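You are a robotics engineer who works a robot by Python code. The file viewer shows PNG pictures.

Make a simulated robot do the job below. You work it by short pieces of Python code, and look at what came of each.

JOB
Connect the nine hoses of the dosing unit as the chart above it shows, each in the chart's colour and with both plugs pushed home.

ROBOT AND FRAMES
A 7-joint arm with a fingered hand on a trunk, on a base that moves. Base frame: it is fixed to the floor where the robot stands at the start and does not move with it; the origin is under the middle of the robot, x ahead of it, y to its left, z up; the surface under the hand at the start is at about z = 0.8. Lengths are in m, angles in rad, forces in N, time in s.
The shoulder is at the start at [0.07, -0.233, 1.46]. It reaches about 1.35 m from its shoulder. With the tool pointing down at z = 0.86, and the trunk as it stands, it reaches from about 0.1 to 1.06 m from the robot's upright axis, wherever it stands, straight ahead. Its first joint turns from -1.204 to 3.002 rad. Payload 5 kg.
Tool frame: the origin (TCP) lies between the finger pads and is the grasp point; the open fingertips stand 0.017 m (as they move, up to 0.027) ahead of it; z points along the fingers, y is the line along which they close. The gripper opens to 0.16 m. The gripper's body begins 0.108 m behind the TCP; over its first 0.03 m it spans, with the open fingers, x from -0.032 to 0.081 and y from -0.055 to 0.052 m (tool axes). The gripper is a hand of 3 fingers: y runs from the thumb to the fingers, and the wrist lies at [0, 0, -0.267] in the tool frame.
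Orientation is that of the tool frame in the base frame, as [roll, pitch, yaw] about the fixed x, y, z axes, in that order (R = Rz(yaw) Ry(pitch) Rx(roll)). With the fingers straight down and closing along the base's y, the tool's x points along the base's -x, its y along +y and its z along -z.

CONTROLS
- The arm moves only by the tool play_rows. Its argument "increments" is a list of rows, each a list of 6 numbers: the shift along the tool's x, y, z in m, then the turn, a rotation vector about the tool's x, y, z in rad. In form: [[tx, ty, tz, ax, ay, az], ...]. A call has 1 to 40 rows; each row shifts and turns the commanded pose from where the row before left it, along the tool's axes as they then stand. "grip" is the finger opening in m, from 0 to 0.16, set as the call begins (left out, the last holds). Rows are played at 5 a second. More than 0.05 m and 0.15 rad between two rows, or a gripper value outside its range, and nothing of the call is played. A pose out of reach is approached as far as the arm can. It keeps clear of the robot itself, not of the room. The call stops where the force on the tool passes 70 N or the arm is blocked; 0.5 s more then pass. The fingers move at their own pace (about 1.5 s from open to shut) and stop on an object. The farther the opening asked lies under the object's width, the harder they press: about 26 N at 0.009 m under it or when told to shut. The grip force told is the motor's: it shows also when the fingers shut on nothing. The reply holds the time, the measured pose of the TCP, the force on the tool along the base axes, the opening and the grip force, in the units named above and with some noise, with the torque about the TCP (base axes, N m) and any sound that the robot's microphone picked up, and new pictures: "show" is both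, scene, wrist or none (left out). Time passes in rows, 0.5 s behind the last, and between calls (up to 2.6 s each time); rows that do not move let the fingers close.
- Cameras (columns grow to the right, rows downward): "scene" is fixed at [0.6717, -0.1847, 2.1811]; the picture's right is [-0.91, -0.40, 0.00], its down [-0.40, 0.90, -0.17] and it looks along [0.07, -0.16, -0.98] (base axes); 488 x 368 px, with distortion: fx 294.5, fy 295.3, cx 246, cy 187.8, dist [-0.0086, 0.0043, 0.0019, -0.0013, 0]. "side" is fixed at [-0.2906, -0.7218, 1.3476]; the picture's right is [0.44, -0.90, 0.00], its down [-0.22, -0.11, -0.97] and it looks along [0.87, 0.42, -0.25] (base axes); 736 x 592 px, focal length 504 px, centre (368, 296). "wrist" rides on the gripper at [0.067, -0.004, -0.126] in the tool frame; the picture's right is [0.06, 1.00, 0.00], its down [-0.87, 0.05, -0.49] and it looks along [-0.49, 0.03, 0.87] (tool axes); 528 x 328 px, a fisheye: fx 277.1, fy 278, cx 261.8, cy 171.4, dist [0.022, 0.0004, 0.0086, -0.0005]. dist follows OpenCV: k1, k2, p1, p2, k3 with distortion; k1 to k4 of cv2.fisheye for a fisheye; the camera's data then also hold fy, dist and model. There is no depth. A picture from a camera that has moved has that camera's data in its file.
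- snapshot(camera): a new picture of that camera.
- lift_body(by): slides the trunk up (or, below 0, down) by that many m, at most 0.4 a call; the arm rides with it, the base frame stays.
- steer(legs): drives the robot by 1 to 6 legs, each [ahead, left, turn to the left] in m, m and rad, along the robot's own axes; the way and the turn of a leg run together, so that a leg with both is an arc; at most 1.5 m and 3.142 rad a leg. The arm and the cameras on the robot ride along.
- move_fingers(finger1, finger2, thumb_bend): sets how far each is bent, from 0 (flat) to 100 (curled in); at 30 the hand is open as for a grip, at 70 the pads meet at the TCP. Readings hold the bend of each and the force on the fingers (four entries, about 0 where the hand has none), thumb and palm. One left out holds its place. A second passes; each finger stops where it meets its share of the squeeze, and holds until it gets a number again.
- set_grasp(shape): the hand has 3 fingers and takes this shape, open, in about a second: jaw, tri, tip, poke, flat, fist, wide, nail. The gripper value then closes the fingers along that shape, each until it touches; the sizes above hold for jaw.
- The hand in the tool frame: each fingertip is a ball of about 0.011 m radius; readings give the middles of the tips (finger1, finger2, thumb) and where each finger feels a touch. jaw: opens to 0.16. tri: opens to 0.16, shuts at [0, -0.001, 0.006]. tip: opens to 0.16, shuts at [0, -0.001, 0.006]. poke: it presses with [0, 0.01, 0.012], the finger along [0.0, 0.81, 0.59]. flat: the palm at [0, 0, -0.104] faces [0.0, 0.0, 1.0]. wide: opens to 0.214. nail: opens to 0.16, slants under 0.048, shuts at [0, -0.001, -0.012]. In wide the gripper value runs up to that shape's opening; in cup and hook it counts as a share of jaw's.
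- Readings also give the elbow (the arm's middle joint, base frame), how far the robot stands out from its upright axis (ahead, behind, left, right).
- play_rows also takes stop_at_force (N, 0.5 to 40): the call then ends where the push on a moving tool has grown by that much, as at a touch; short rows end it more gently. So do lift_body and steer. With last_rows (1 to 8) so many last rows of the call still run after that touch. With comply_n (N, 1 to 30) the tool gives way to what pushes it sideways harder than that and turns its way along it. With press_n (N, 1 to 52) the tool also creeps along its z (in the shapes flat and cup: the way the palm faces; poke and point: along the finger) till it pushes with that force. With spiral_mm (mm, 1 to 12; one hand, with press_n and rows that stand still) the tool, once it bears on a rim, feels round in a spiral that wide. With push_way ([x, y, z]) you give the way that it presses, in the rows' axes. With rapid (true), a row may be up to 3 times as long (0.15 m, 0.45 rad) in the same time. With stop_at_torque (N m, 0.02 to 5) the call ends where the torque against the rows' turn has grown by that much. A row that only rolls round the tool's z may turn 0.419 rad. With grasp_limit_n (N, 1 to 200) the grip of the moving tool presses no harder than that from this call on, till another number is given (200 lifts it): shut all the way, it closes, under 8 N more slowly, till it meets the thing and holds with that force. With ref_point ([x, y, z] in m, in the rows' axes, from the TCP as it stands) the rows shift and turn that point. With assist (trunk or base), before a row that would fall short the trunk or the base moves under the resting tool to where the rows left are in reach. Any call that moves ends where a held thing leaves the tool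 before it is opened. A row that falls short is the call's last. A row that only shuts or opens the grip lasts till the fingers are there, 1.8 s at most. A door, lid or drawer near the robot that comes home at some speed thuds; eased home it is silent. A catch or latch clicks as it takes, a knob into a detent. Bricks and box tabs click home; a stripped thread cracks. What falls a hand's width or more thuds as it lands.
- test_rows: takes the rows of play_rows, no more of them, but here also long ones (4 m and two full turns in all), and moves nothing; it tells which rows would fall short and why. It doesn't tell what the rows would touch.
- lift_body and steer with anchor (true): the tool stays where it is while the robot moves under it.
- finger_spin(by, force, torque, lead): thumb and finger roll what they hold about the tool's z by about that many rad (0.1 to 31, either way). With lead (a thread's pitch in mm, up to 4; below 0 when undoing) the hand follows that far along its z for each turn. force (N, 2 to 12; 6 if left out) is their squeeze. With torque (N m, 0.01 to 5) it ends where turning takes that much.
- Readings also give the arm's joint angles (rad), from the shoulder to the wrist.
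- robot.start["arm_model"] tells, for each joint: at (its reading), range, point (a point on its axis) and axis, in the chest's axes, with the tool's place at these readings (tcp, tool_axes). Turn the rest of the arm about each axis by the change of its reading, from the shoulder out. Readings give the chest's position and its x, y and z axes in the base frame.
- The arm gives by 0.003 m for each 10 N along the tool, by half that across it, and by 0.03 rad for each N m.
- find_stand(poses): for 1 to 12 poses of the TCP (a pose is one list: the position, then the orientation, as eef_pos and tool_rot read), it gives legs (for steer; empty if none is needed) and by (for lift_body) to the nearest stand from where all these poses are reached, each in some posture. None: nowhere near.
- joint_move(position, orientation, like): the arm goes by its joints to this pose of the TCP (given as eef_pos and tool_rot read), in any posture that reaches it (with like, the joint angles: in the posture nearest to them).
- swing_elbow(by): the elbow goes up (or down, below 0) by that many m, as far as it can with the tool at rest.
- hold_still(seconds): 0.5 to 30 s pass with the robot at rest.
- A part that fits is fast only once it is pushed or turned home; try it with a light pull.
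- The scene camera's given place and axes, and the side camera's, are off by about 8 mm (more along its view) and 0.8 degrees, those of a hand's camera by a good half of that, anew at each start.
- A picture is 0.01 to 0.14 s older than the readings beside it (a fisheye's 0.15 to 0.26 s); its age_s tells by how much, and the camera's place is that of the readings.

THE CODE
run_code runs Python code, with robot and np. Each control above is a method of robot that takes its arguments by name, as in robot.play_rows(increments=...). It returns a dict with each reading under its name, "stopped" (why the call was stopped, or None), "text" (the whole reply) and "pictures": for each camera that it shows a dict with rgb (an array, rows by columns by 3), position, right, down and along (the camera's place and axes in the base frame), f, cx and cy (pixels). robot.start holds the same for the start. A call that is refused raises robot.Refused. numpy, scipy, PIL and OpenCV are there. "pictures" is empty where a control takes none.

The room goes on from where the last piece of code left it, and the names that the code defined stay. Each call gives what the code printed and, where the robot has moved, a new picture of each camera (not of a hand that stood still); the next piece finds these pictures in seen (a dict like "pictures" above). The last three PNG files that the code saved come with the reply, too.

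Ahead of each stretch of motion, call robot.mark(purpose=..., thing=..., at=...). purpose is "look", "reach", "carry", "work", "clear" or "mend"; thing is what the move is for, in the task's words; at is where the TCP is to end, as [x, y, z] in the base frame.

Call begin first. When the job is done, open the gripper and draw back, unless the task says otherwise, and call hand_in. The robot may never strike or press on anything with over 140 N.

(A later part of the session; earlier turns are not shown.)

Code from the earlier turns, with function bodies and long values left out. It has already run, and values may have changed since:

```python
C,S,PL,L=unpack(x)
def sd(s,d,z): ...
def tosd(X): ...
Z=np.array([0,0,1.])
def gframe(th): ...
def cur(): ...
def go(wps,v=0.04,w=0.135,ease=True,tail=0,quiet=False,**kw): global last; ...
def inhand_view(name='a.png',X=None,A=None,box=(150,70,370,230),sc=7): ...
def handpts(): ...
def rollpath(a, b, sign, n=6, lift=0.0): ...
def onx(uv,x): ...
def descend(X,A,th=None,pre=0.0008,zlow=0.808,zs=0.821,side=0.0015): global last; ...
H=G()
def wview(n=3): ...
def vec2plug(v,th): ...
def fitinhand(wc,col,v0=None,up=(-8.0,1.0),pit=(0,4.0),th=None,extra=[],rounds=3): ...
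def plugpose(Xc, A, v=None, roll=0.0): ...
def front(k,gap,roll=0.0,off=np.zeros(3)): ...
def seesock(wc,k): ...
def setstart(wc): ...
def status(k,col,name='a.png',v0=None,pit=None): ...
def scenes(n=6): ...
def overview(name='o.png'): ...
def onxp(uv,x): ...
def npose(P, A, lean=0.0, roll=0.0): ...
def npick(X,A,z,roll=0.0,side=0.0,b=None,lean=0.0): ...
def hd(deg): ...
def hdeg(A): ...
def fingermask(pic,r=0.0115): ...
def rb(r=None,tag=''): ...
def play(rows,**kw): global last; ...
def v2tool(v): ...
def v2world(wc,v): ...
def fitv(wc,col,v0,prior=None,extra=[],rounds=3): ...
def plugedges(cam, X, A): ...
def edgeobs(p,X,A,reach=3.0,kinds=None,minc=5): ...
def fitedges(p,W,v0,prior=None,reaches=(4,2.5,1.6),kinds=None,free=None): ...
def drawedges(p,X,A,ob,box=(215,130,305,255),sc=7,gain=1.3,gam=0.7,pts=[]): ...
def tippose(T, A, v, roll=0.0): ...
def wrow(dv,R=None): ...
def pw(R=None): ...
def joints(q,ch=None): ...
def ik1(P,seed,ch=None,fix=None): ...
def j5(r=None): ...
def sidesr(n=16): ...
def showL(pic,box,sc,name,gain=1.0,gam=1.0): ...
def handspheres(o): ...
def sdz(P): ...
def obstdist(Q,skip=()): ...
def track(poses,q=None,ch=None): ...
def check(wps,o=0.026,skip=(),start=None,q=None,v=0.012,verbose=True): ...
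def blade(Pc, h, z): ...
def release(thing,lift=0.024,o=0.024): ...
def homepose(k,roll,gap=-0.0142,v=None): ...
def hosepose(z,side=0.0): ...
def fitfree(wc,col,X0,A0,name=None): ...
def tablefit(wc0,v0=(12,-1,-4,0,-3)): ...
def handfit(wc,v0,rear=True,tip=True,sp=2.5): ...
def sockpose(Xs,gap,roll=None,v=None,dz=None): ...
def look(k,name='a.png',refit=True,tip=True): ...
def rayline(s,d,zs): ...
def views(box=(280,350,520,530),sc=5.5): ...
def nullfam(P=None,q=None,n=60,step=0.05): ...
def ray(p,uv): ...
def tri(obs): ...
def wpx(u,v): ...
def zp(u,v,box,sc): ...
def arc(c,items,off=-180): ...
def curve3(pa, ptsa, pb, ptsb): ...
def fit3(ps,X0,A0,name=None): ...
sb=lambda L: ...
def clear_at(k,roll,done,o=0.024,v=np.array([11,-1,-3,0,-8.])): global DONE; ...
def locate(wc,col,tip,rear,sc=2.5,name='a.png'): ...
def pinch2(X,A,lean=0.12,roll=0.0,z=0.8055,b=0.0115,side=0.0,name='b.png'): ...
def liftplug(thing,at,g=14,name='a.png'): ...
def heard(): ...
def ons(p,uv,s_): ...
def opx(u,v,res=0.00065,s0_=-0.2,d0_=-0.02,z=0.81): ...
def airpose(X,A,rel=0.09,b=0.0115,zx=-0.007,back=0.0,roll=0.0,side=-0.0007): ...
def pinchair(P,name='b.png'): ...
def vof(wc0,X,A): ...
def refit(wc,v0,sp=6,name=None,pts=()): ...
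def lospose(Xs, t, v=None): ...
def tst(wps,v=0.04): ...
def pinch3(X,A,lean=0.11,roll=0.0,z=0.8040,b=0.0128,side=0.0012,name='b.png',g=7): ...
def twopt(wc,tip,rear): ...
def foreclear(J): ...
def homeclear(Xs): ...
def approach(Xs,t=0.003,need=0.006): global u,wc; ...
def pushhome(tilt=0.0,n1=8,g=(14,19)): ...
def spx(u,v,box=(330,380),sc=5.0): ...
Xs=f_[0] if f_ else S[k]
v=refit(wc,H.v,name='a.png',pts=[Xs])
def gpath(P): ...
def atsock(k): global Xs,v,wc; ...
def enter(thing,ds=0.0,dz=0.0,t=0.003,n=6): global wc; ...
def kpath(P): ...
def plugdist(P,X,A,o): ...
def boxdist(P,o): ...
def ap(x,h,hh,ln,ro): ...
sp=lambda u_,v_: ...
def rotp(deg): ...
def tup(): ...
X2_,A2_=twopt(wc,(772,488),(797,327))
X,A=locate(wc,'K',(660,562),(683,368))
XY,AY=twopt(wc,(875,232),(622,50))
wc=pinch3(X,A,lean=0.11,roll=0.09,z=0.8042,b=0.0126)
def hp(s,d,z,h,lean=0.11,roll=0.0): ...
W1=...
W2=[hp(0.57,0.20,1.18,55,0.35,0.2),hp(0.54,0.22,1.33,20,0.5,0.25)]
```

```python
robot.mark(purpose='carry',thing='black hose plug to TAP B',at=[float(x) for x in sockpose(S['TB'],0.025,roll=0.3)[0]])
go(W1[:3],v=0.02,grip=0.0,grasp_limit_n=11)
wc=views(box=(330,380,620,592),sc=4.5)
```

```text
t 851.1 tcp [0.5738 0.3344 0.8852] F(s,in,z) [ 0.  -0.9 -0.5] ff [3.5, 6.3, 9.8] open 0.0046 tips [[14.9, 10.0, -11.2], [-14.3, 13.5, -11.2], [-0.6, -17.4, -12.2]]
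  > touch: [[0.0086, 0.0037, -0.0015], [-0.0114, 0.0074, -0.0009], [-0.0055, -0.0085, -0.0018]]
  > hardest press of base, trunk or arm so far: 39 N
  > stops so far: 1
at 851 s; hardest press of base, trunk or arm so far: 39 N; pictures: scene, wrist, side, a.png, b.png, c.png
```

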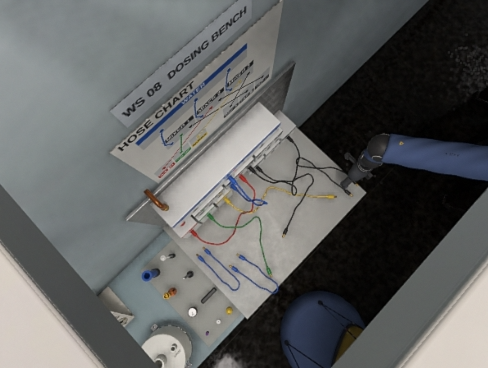

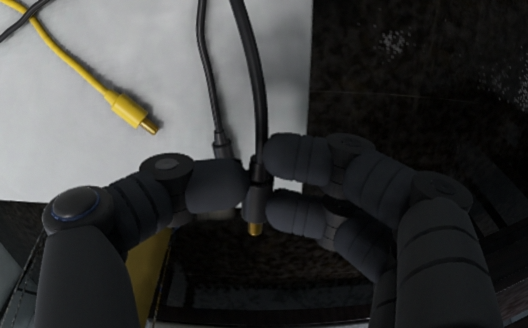

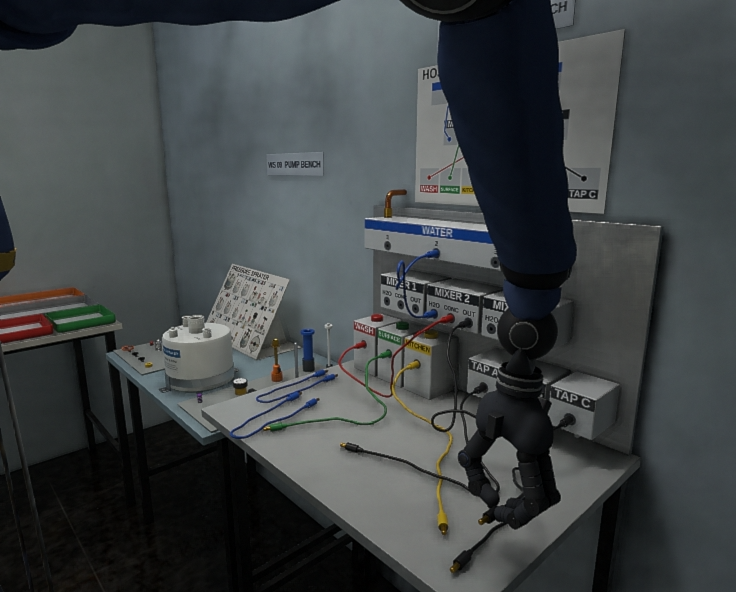

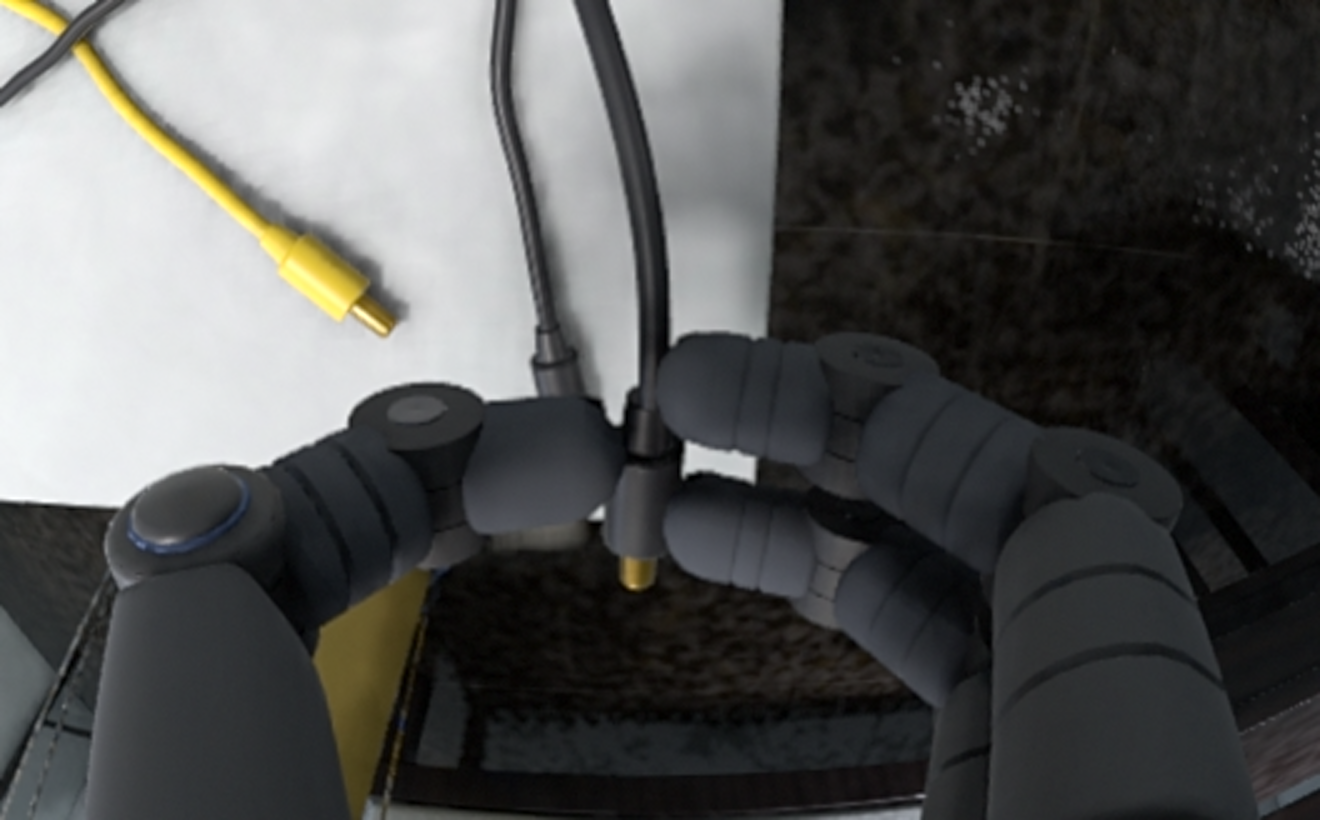

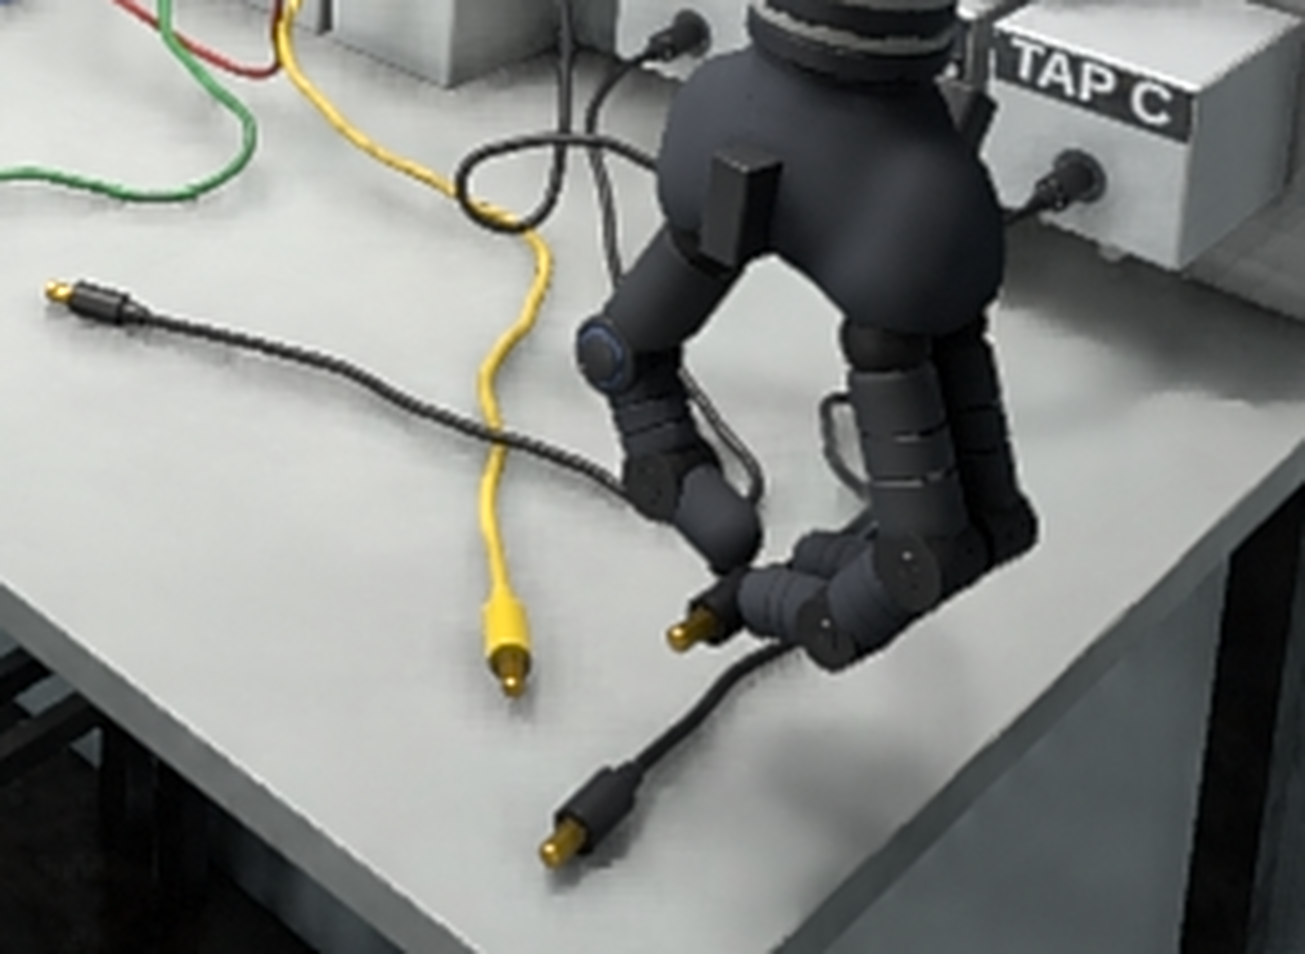

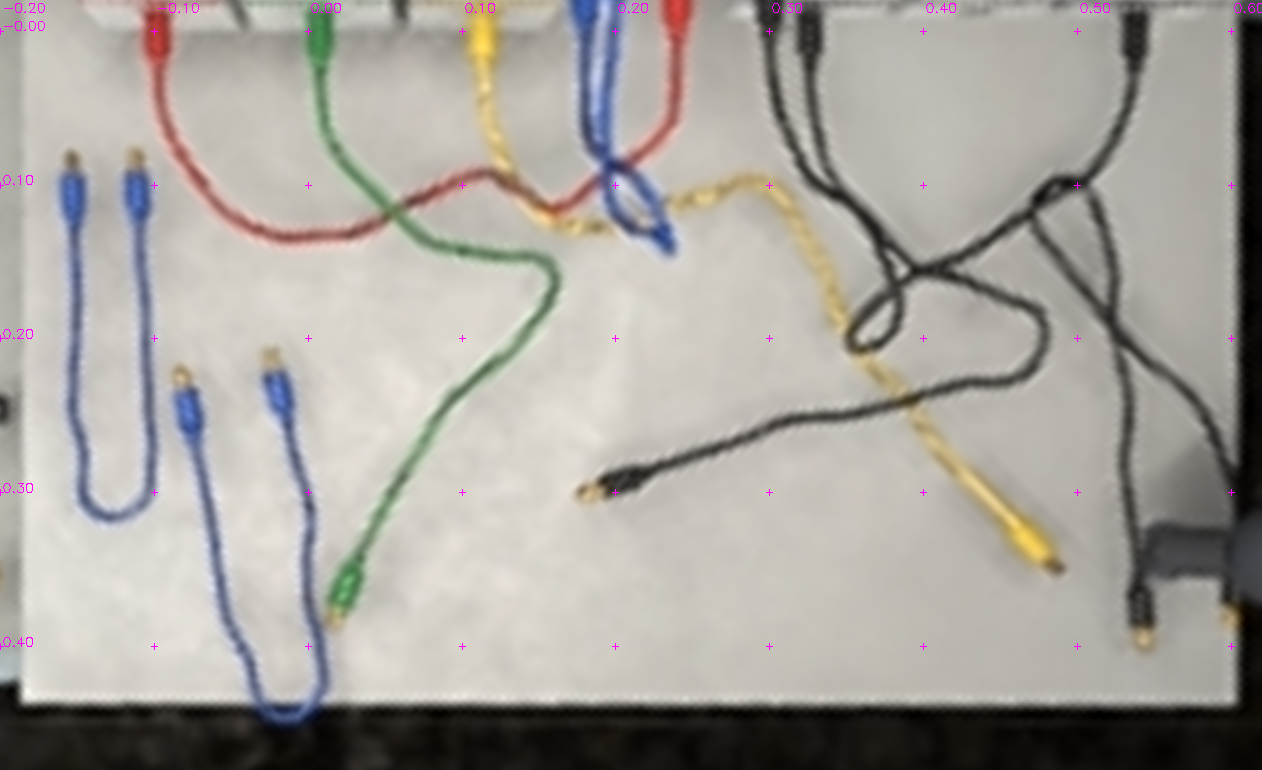

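```python
k='TB'; H.roll=0.3; H.dz=0.0
H.v=refit(wc,H.v,name='a.png')
Pend=sockpose(S[k]-Z*0.003,0.025); print(tosd(Pend[0]))
Wa=[hp(0.56,0.29,0.94,150,0.12,0.0),hp(0.52,0.22,0.995,100,0.14,0.1),hp(0.47,0.16,1.0,50,0.14,0.2)]
Wb=[hp(0.425,0.105,0.955,12,0.12,0.28),Pend]
print(tst(Wa+Wb)); q=check(Wa+Wb,o=0.006)
q2=check(Wa+Wb+[sockpose(S[k],-0.0142)],o=0.006)
```

```text
refit [13.8 -0.2 -1.3 -0.9 -6.6] score 31.0 {0: (10, -0.16), 1: (7, 0.36), 2: (5, -0.48), 3: (6, -0.1), 4: (10, 0.64), 5: (9, 0.02)}
[0.4091 0.065  0.8821]
every row is in reach
39 steps; {} q end [ 1.03  1.24 -1.51  1.21 -0.88  0.24  0.36] min margin j5 0.18 j5 [0.495 0.114 1.227]
42 steps; {'taps': (1, 'frontf', 41), 'mixers': (7, 'palm-150', 41), 'TC': (21, 'thumb', 41)} q end [ 1.08  1.17 -1.52  1.08 -0.92  0.28  0.31] min margin j5 0.18 j5 [0.491 0.075 1.23 ]
at 851 s; hardest press of base, trunk or arm so far: 39 N; pictures: scene, wrist, side, a.png
```

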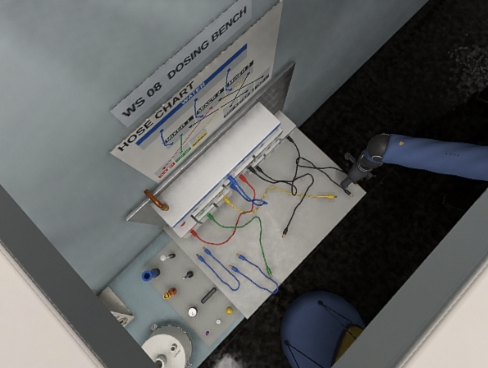

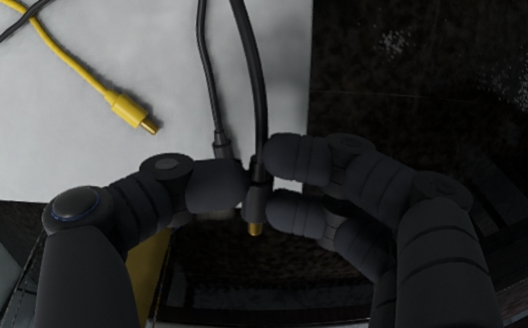

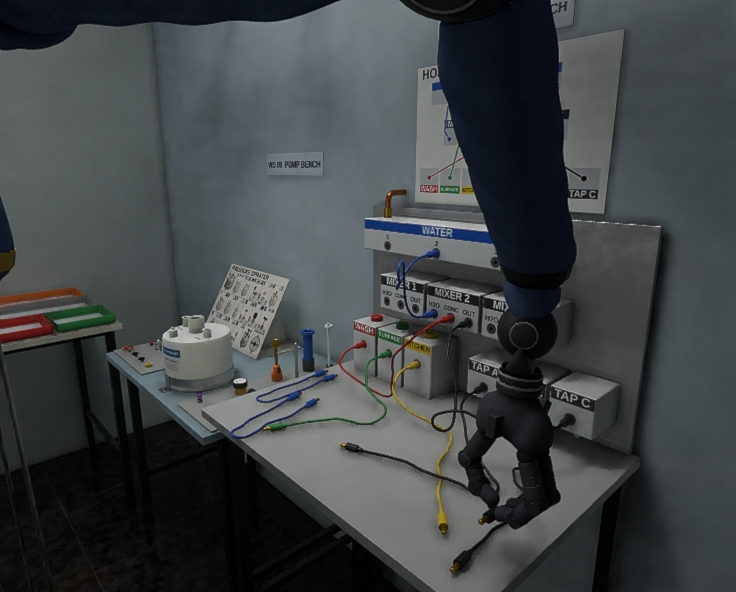

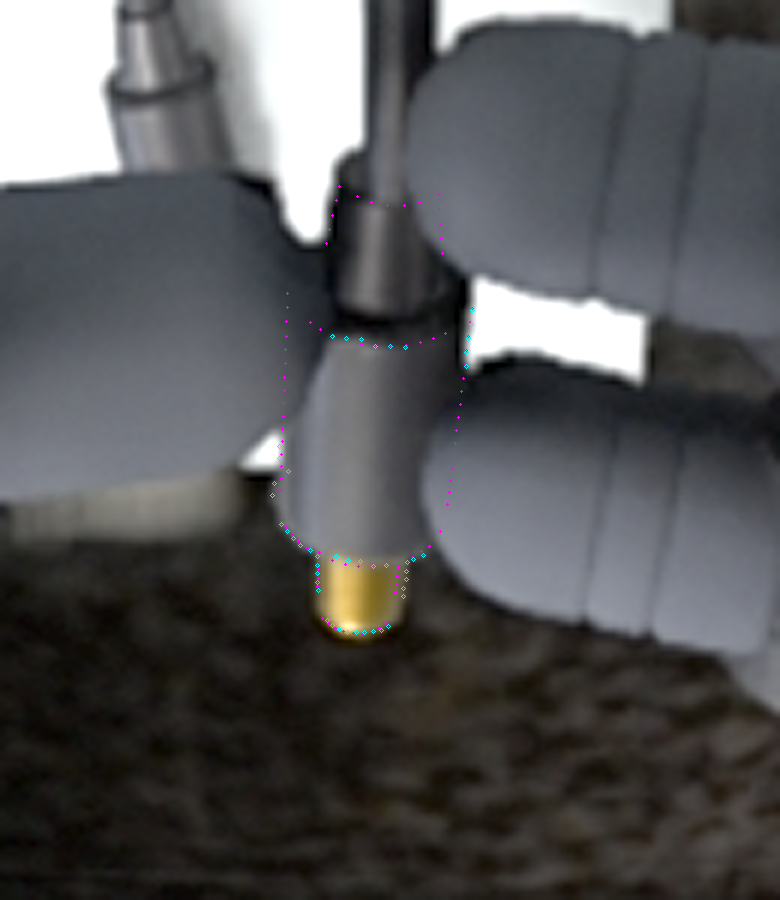

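```python
go(Wa,v=0.024,grip=0.0,grasp_limit_n=11)
wc=views(box=(330,330,650,592),sc=4.0)
```

```text
t 855.4 tcp [0.4667 0.1593 0.999 ] F(s,in,z) [ 0.7  1.1 -0.2] ff [3.6, 6.9, 10.6] open 0.0035 tips [[14.9, 10.0, -11.2], [-14.3, 13.5, -11.2], [-0.6, -17.4, -12.2]]
  > touch: [[0.0086, 0.0025, -0.0019], [-0.0125, 0.0067, -0.0018], [-0.0049, -0.0088, -0.0017]]
  > hardest press of base, trunk or arm so far: 39 N
  > stops so far: 1
at 856 s; hardest press of base, trunk or arm so far: 39 N; pictures: scene, wrist, side, a.png, b.png, c.png
```

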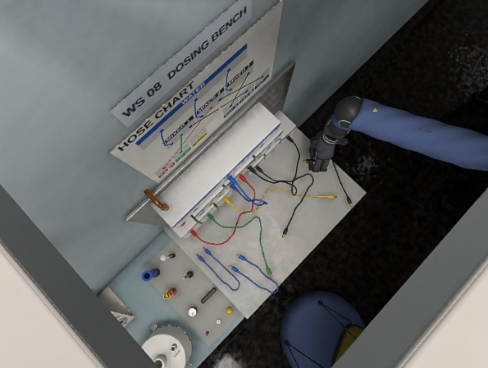

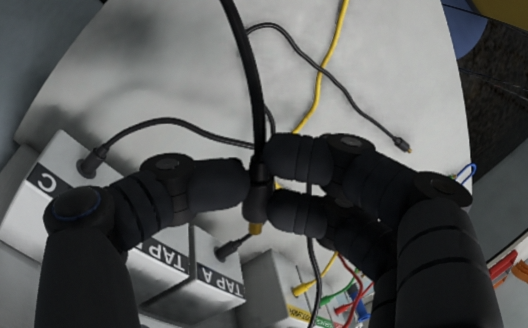

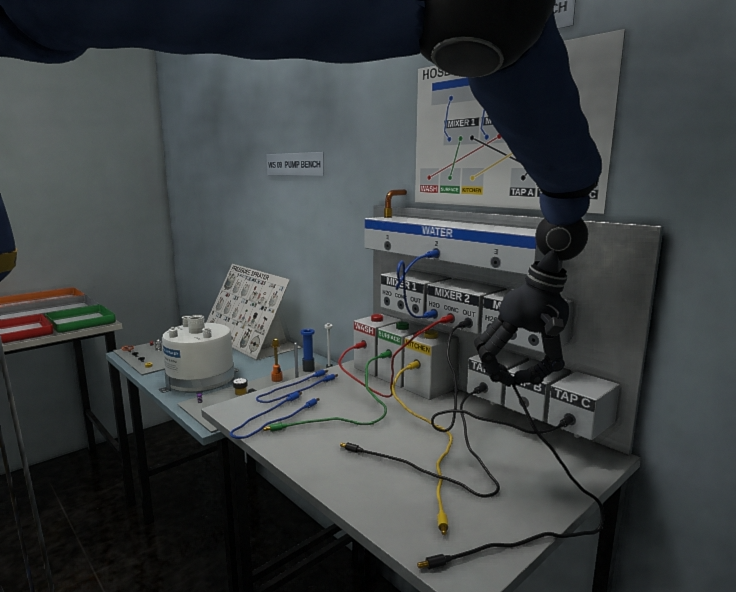

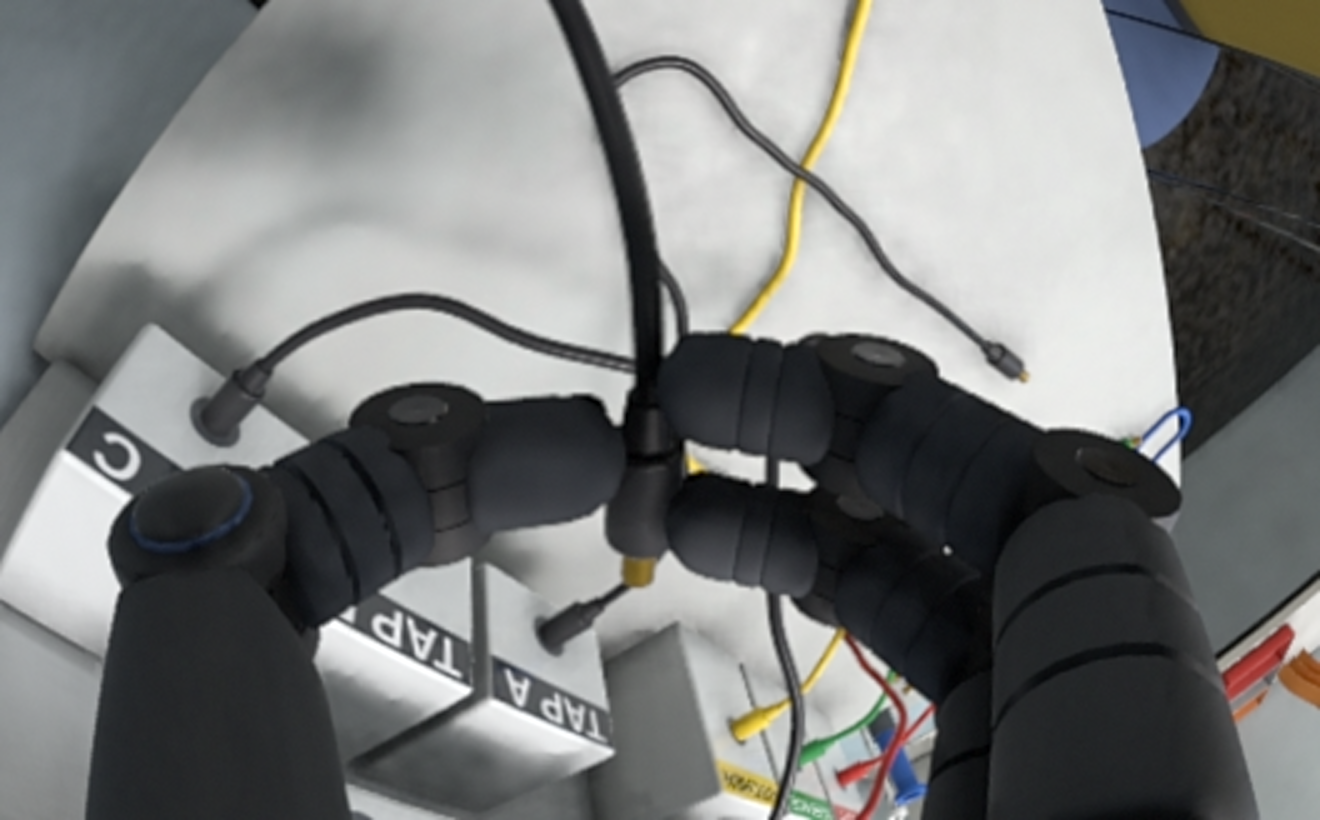

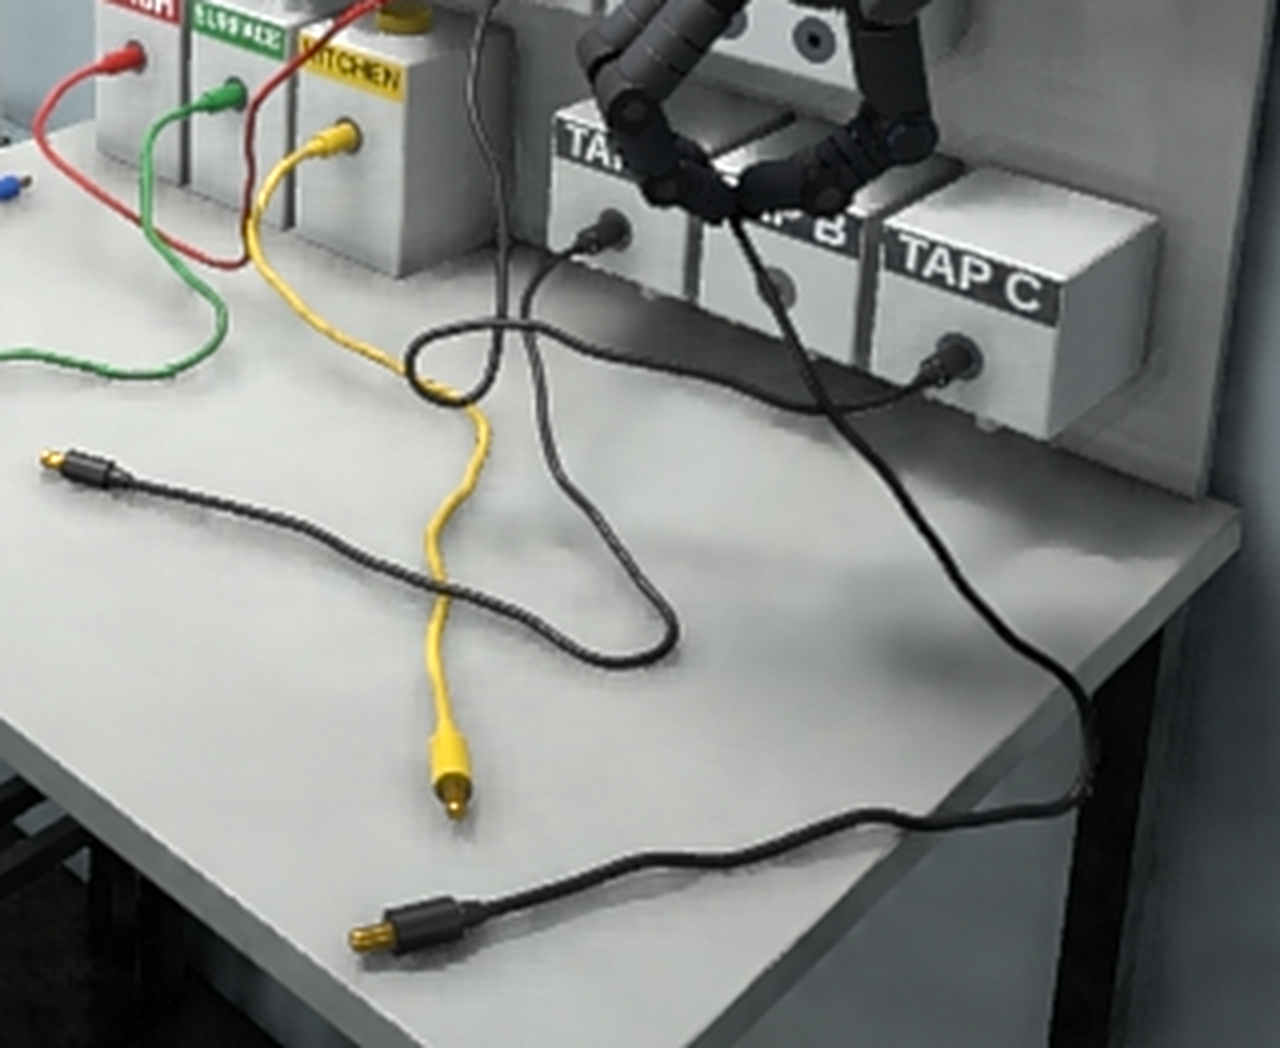

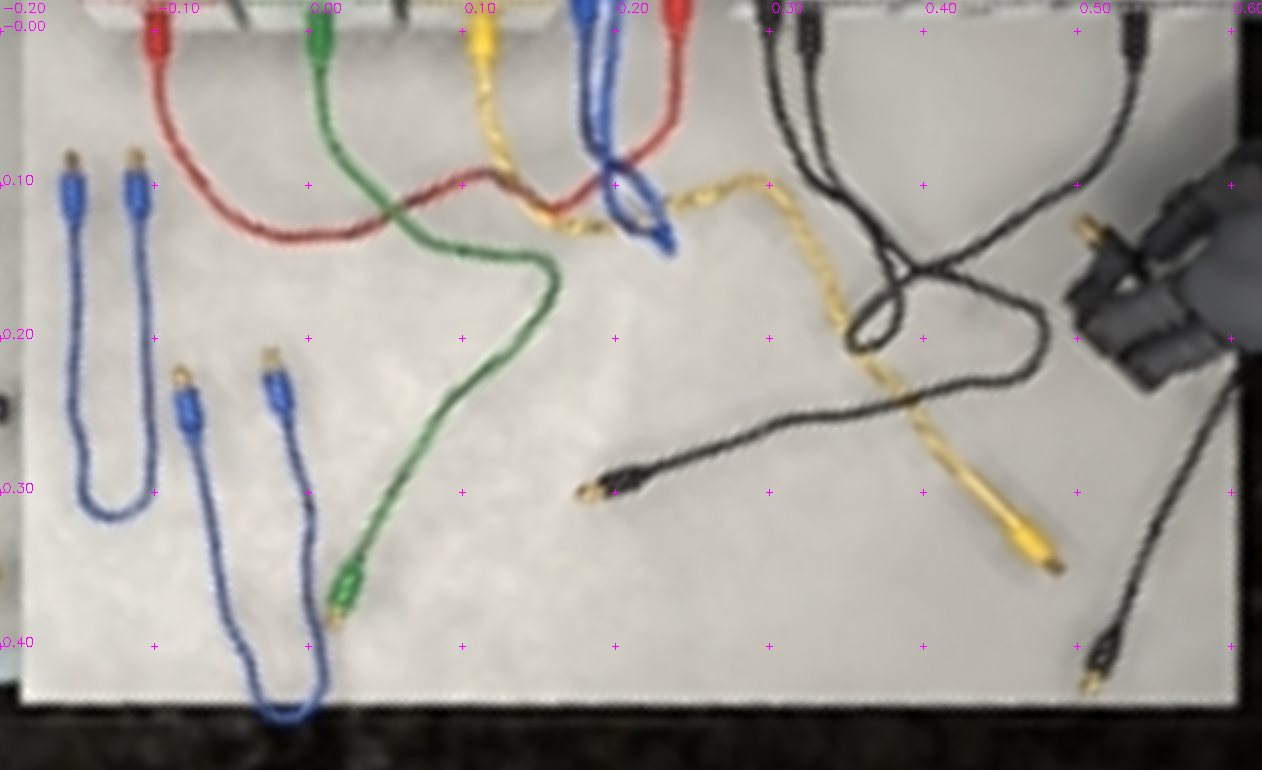

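```python
go([hp(0.44,0.11,0.992,28,0.13,0.25),hp(0.42,0.082,0.965,10,0.12,0.29)],v=0.02,grip=0.0,grasp_limit_n=11)
wc=views(box=(330,330,650,592),sc=4.0)
```

```text
t 858.0 tcp [0.4182 0.083  0.9641] F(s,in,z) [ 0.9  0.4 -0.3] ff [3.0, 7.2, 10.5] open 0.0041 tips [[14.9, 10.0, -11.2], [-14.3, 13.5, -11.2], [-0.6, -17.4, -12.2]]
  > touch: [[0.0091, 0.0024, -0.002], [-0.012, 0.0075, -0.0011], [-0.0046, -0.0092, -0.0015]]
  > hardest press of base, trunk or arm so far: 39 N
  > stops so far: 1
at 858 s; hardest press of base, trunk or arm so far: 39 N; pictures: scene, wrist, side, a.png, b.png, c.png
```

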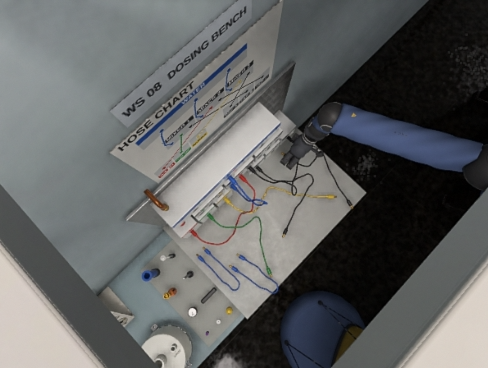

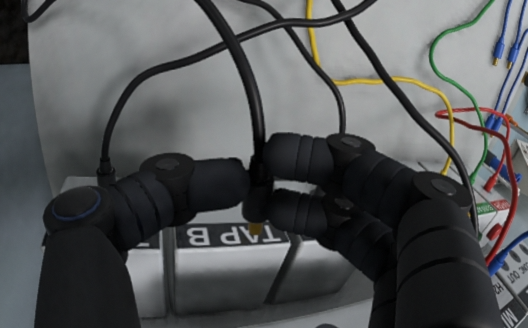

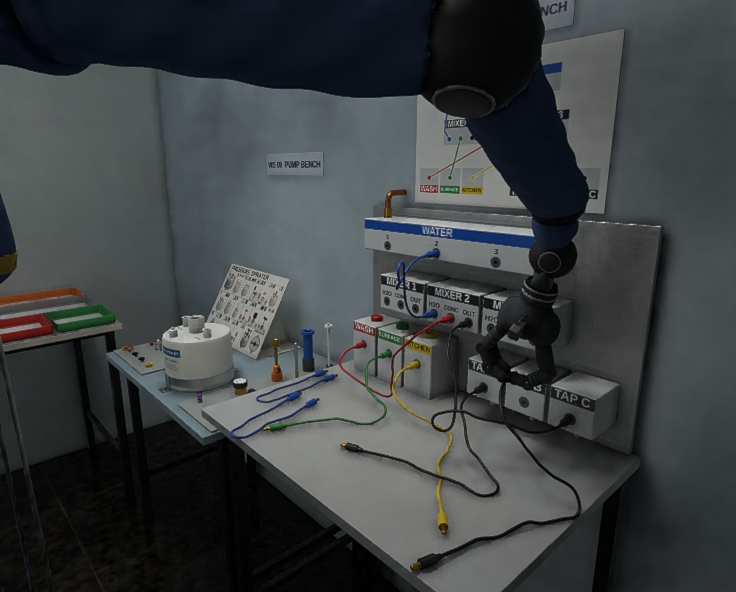

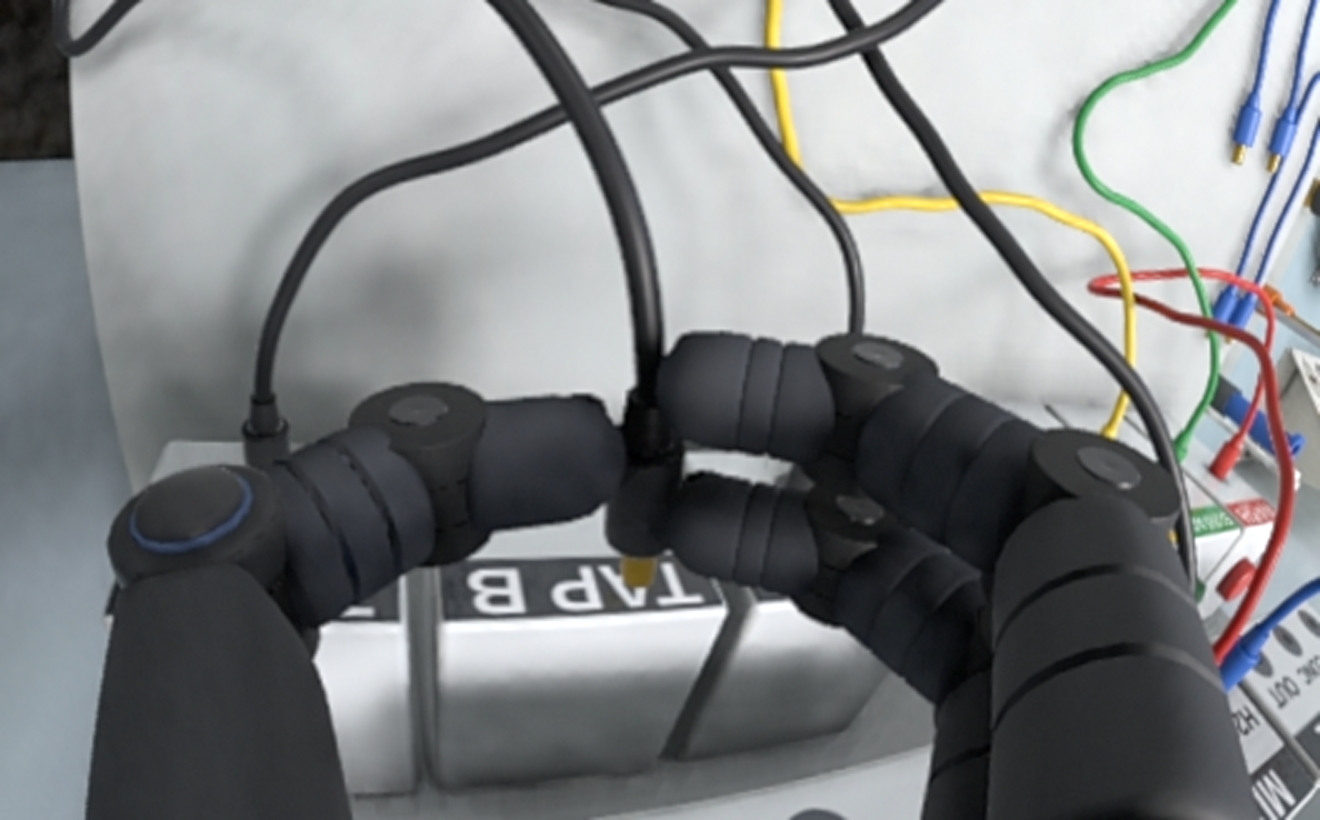

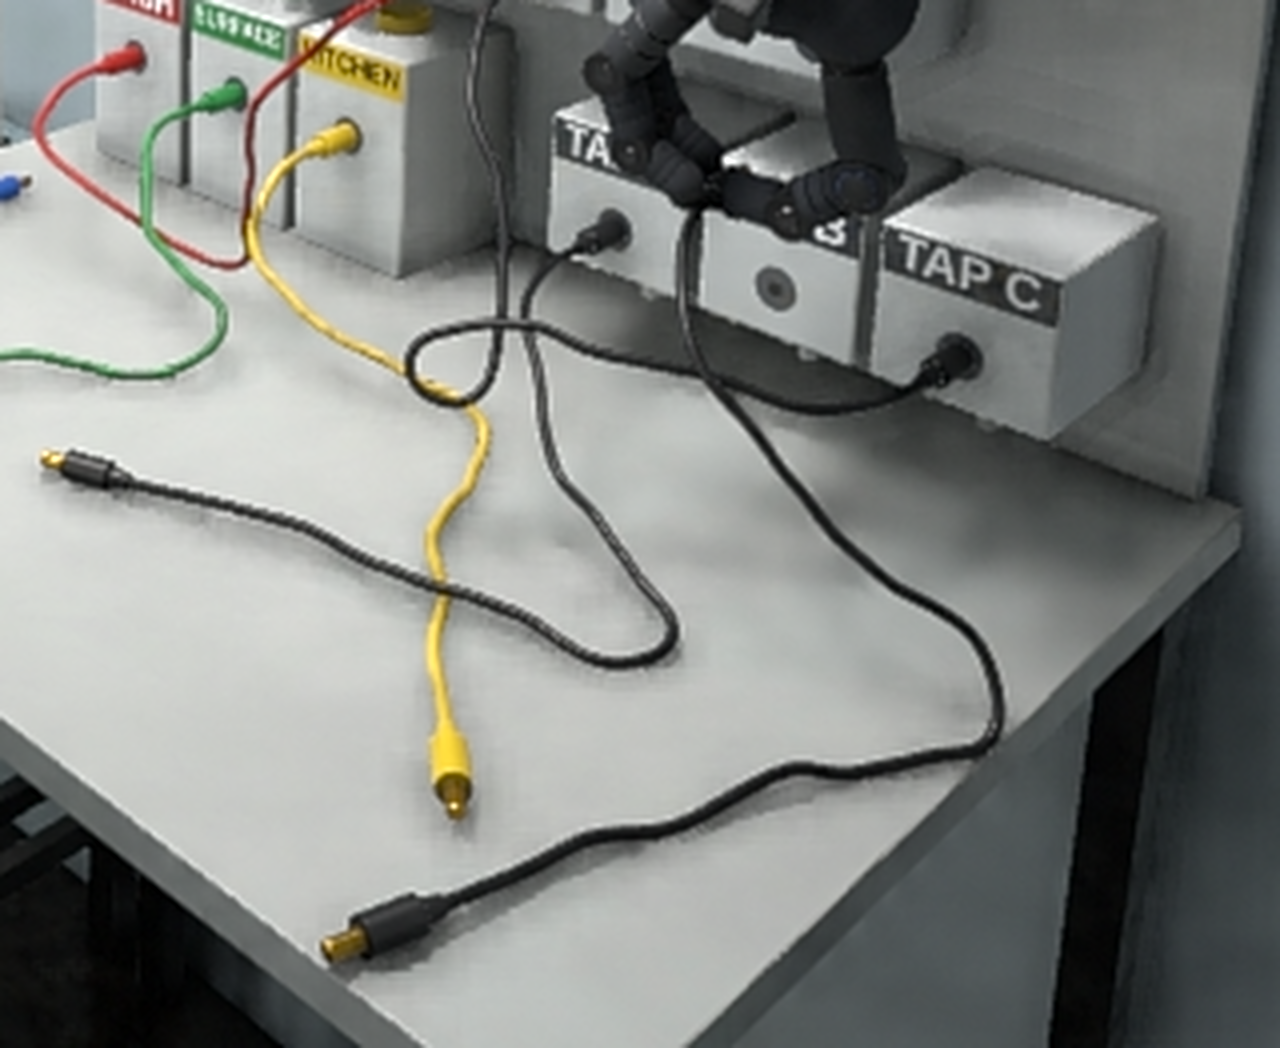

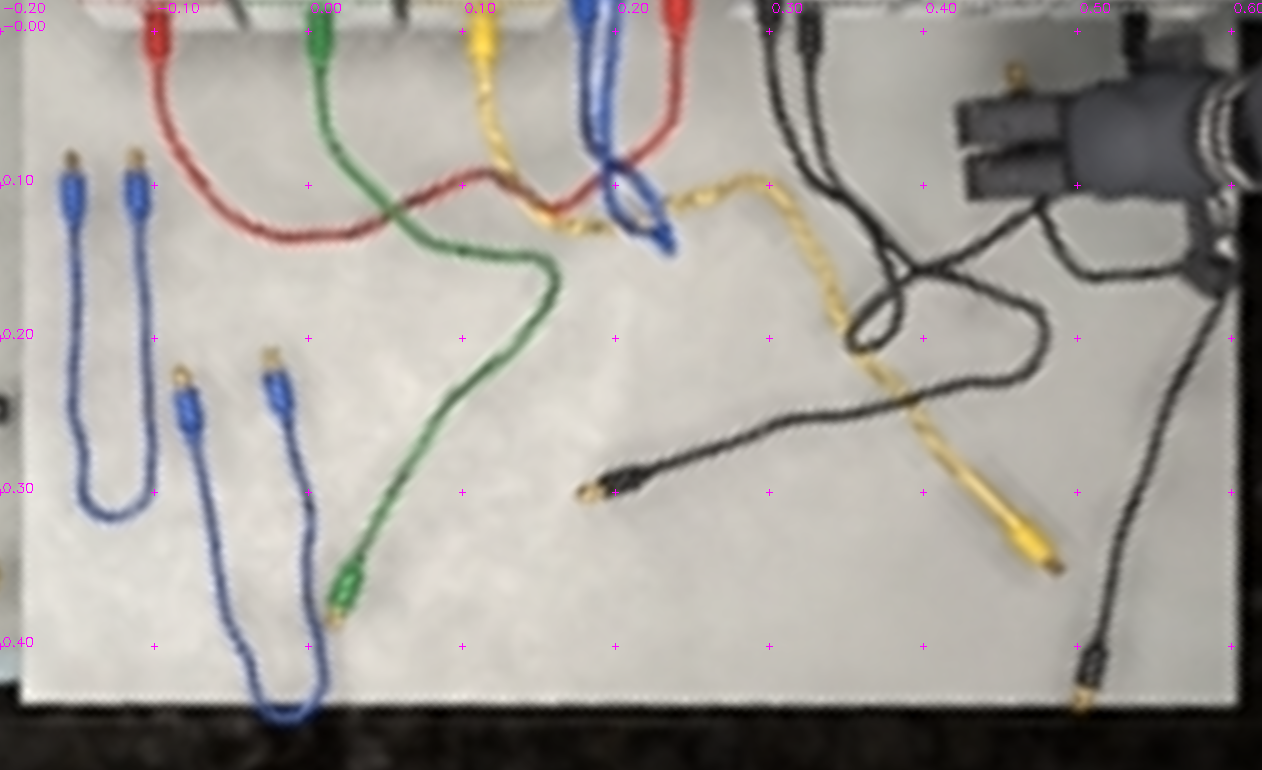

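```python
go([hp(0.411,0.068,0.92,2,0.11,0.3),Pend],v=0.02,tail=4,grip=0.0,grasp_limit_n=11)
atsock(k)
sv=sidesr(4); showL(sv,(330,330,650,592),4,'b.png',1.5,0.85)
```

```text
t 860.6 tcp [0.4069 0.0664 0.8815] F(s,in,z) [ 0.   0.4 -0.1] ff [0.7, 7.3, 10.3] open 0.0031 tips [[15.2, 9.4, -11.8], [-14.3, 13.5, -11.2], [-0.6, -17.4, -12.2]]
  > touch: [[0.0086, 0.0018, -0.0031], [-0.0121, 0.0076, -0.001], [-0.0051, -0.0086, -0.0013]]
  > hardest press of base, trunk or arm so far: 39 N
  > stops so far: 1
ring (array([-1.5, -0. , -0.8]), array([12.11, 72.  ,  0.05]))
refit [13.8  0.3  0.2 -0.9 -4.2] score 35.0 {0: (10, 0.01), 1: (6, -0.18), 2: (5, 0.24), 4: (10, 0.14), 5: (9, -0.02)}
home clear 0.041 elbow [0.2044, -0.5639, 1.4336] q [1.054, 1.25, -1.541, 1.23, -0.867, 0.23, 0.372]
at 861 s; hardest press of base, trunk or arm so far: 39 N; pictures: scene, wrist, side, a.png, b.png
```

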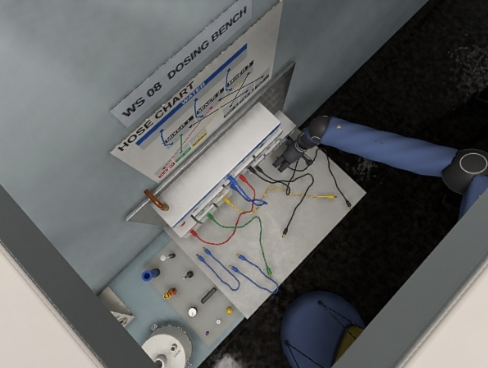

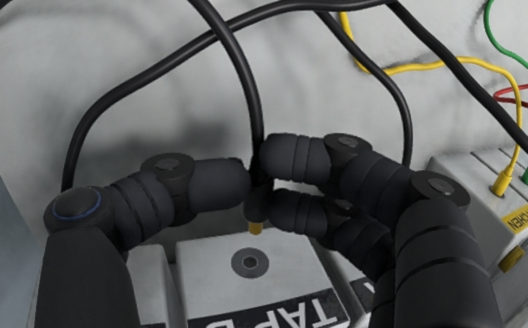

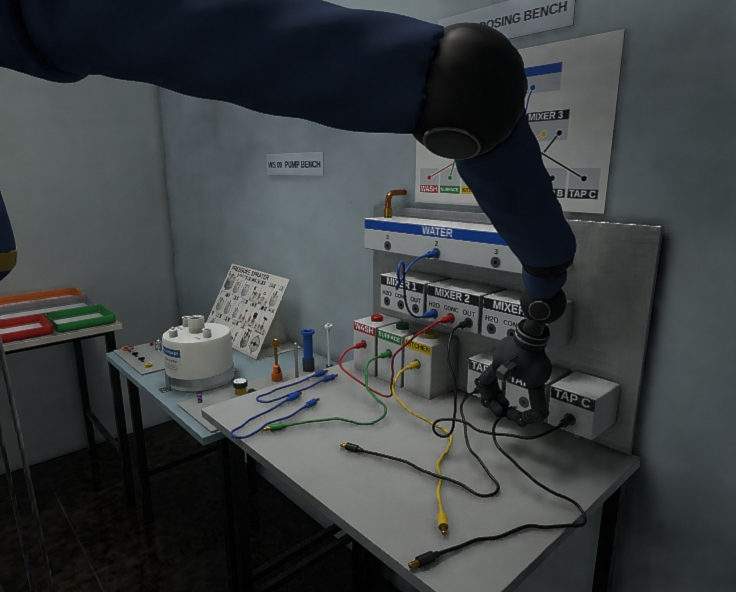

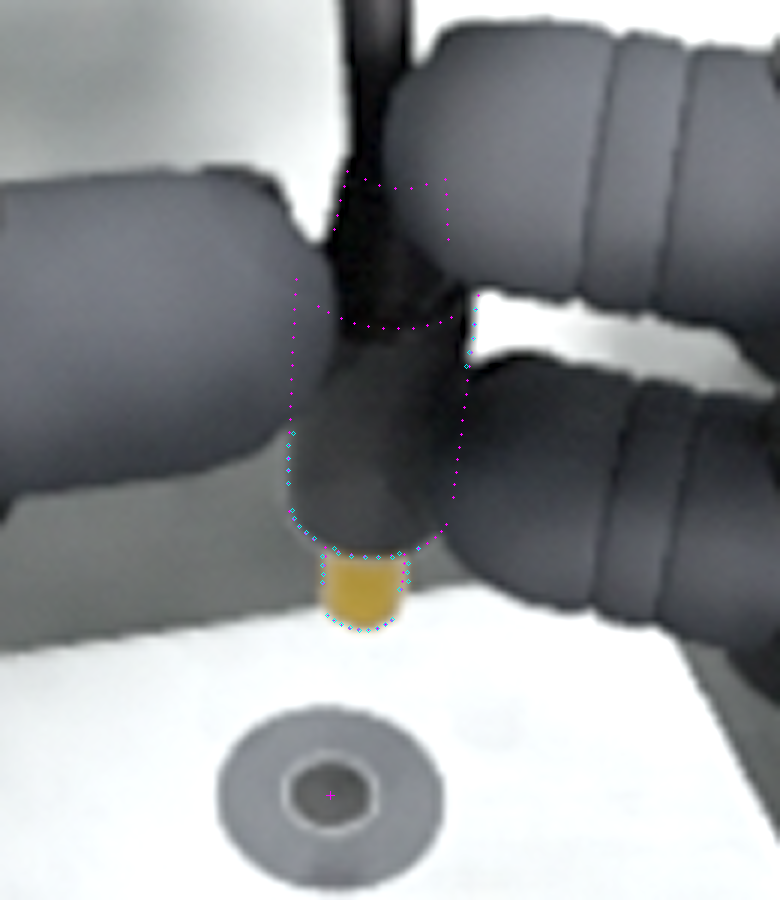

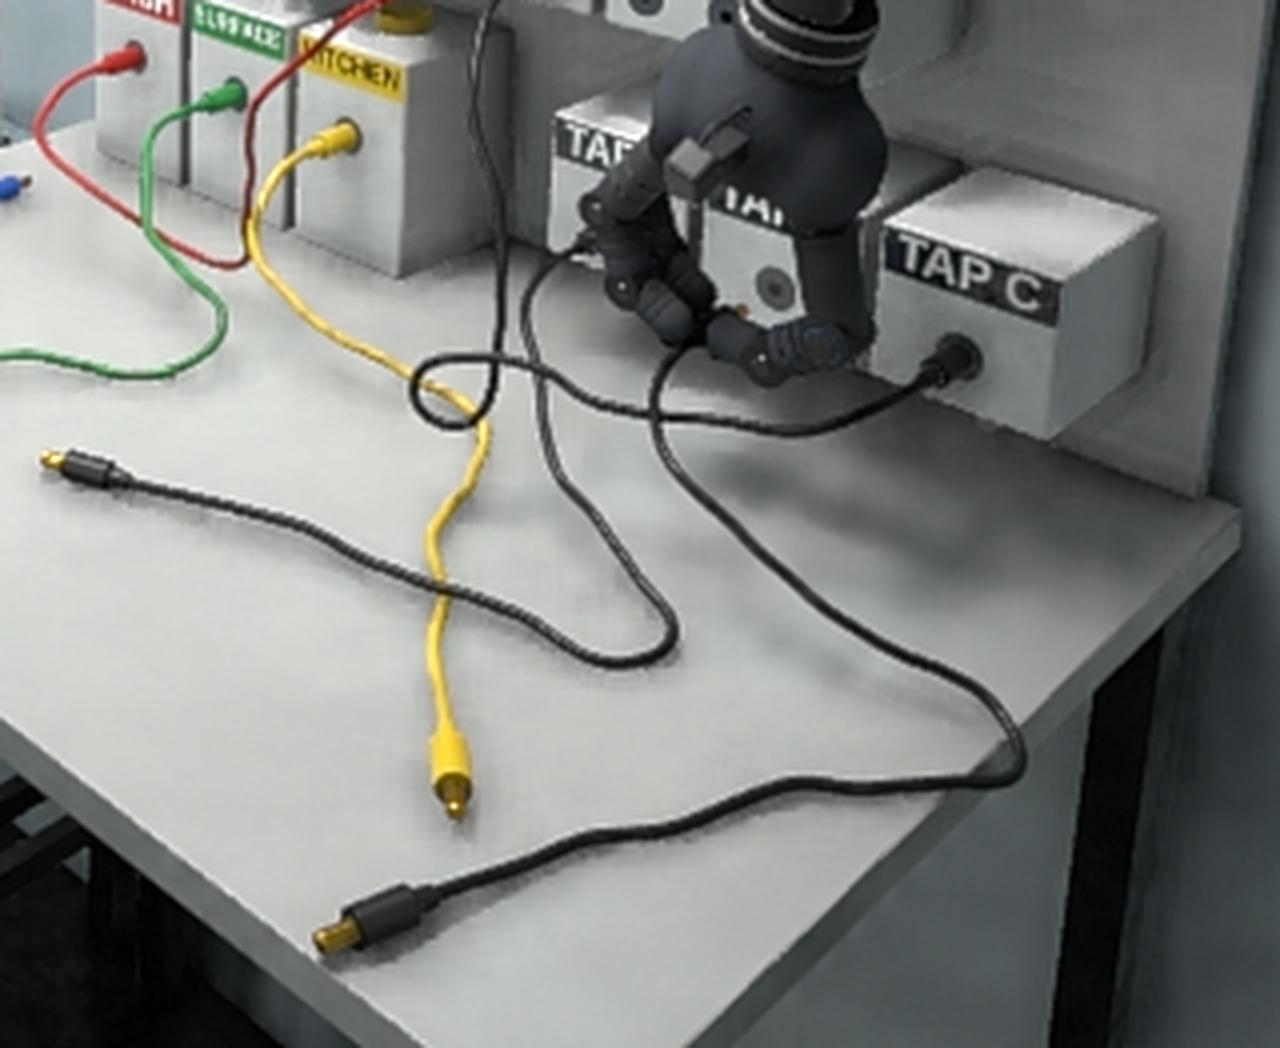

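```python
H.v=v; approach(Xs)
```

```text
forearm clearance at home 38 mm
 t 862.1 tcp [0.4094 0.0412 0.8872] F(s,in,z) [ 0.1 -0.   0. ] ff [0.6, 7.2, 10.4] open 0.0031 tips [[15.2, 9.4, -11.8], [-14.3, 13.5, -11.2], [-0.6, -17.4, -12.2]]
  > touch: [[0.0097, 0.0022, -0.0031], [-0.0117, 0.0068, -0.001], [-0.0051, -0.0087, -0.0011]]
  > hardest press of base, trunk or arm so far: 39 N
  > stops so far: 1
tip-ring [1.2 1.4 1.4] dir [0.3 1.8] home clear 0.038
at 862 s; hardest press of base, trunk or arm so far: 39 N; pictures: scene, wrist, side, a.png
```

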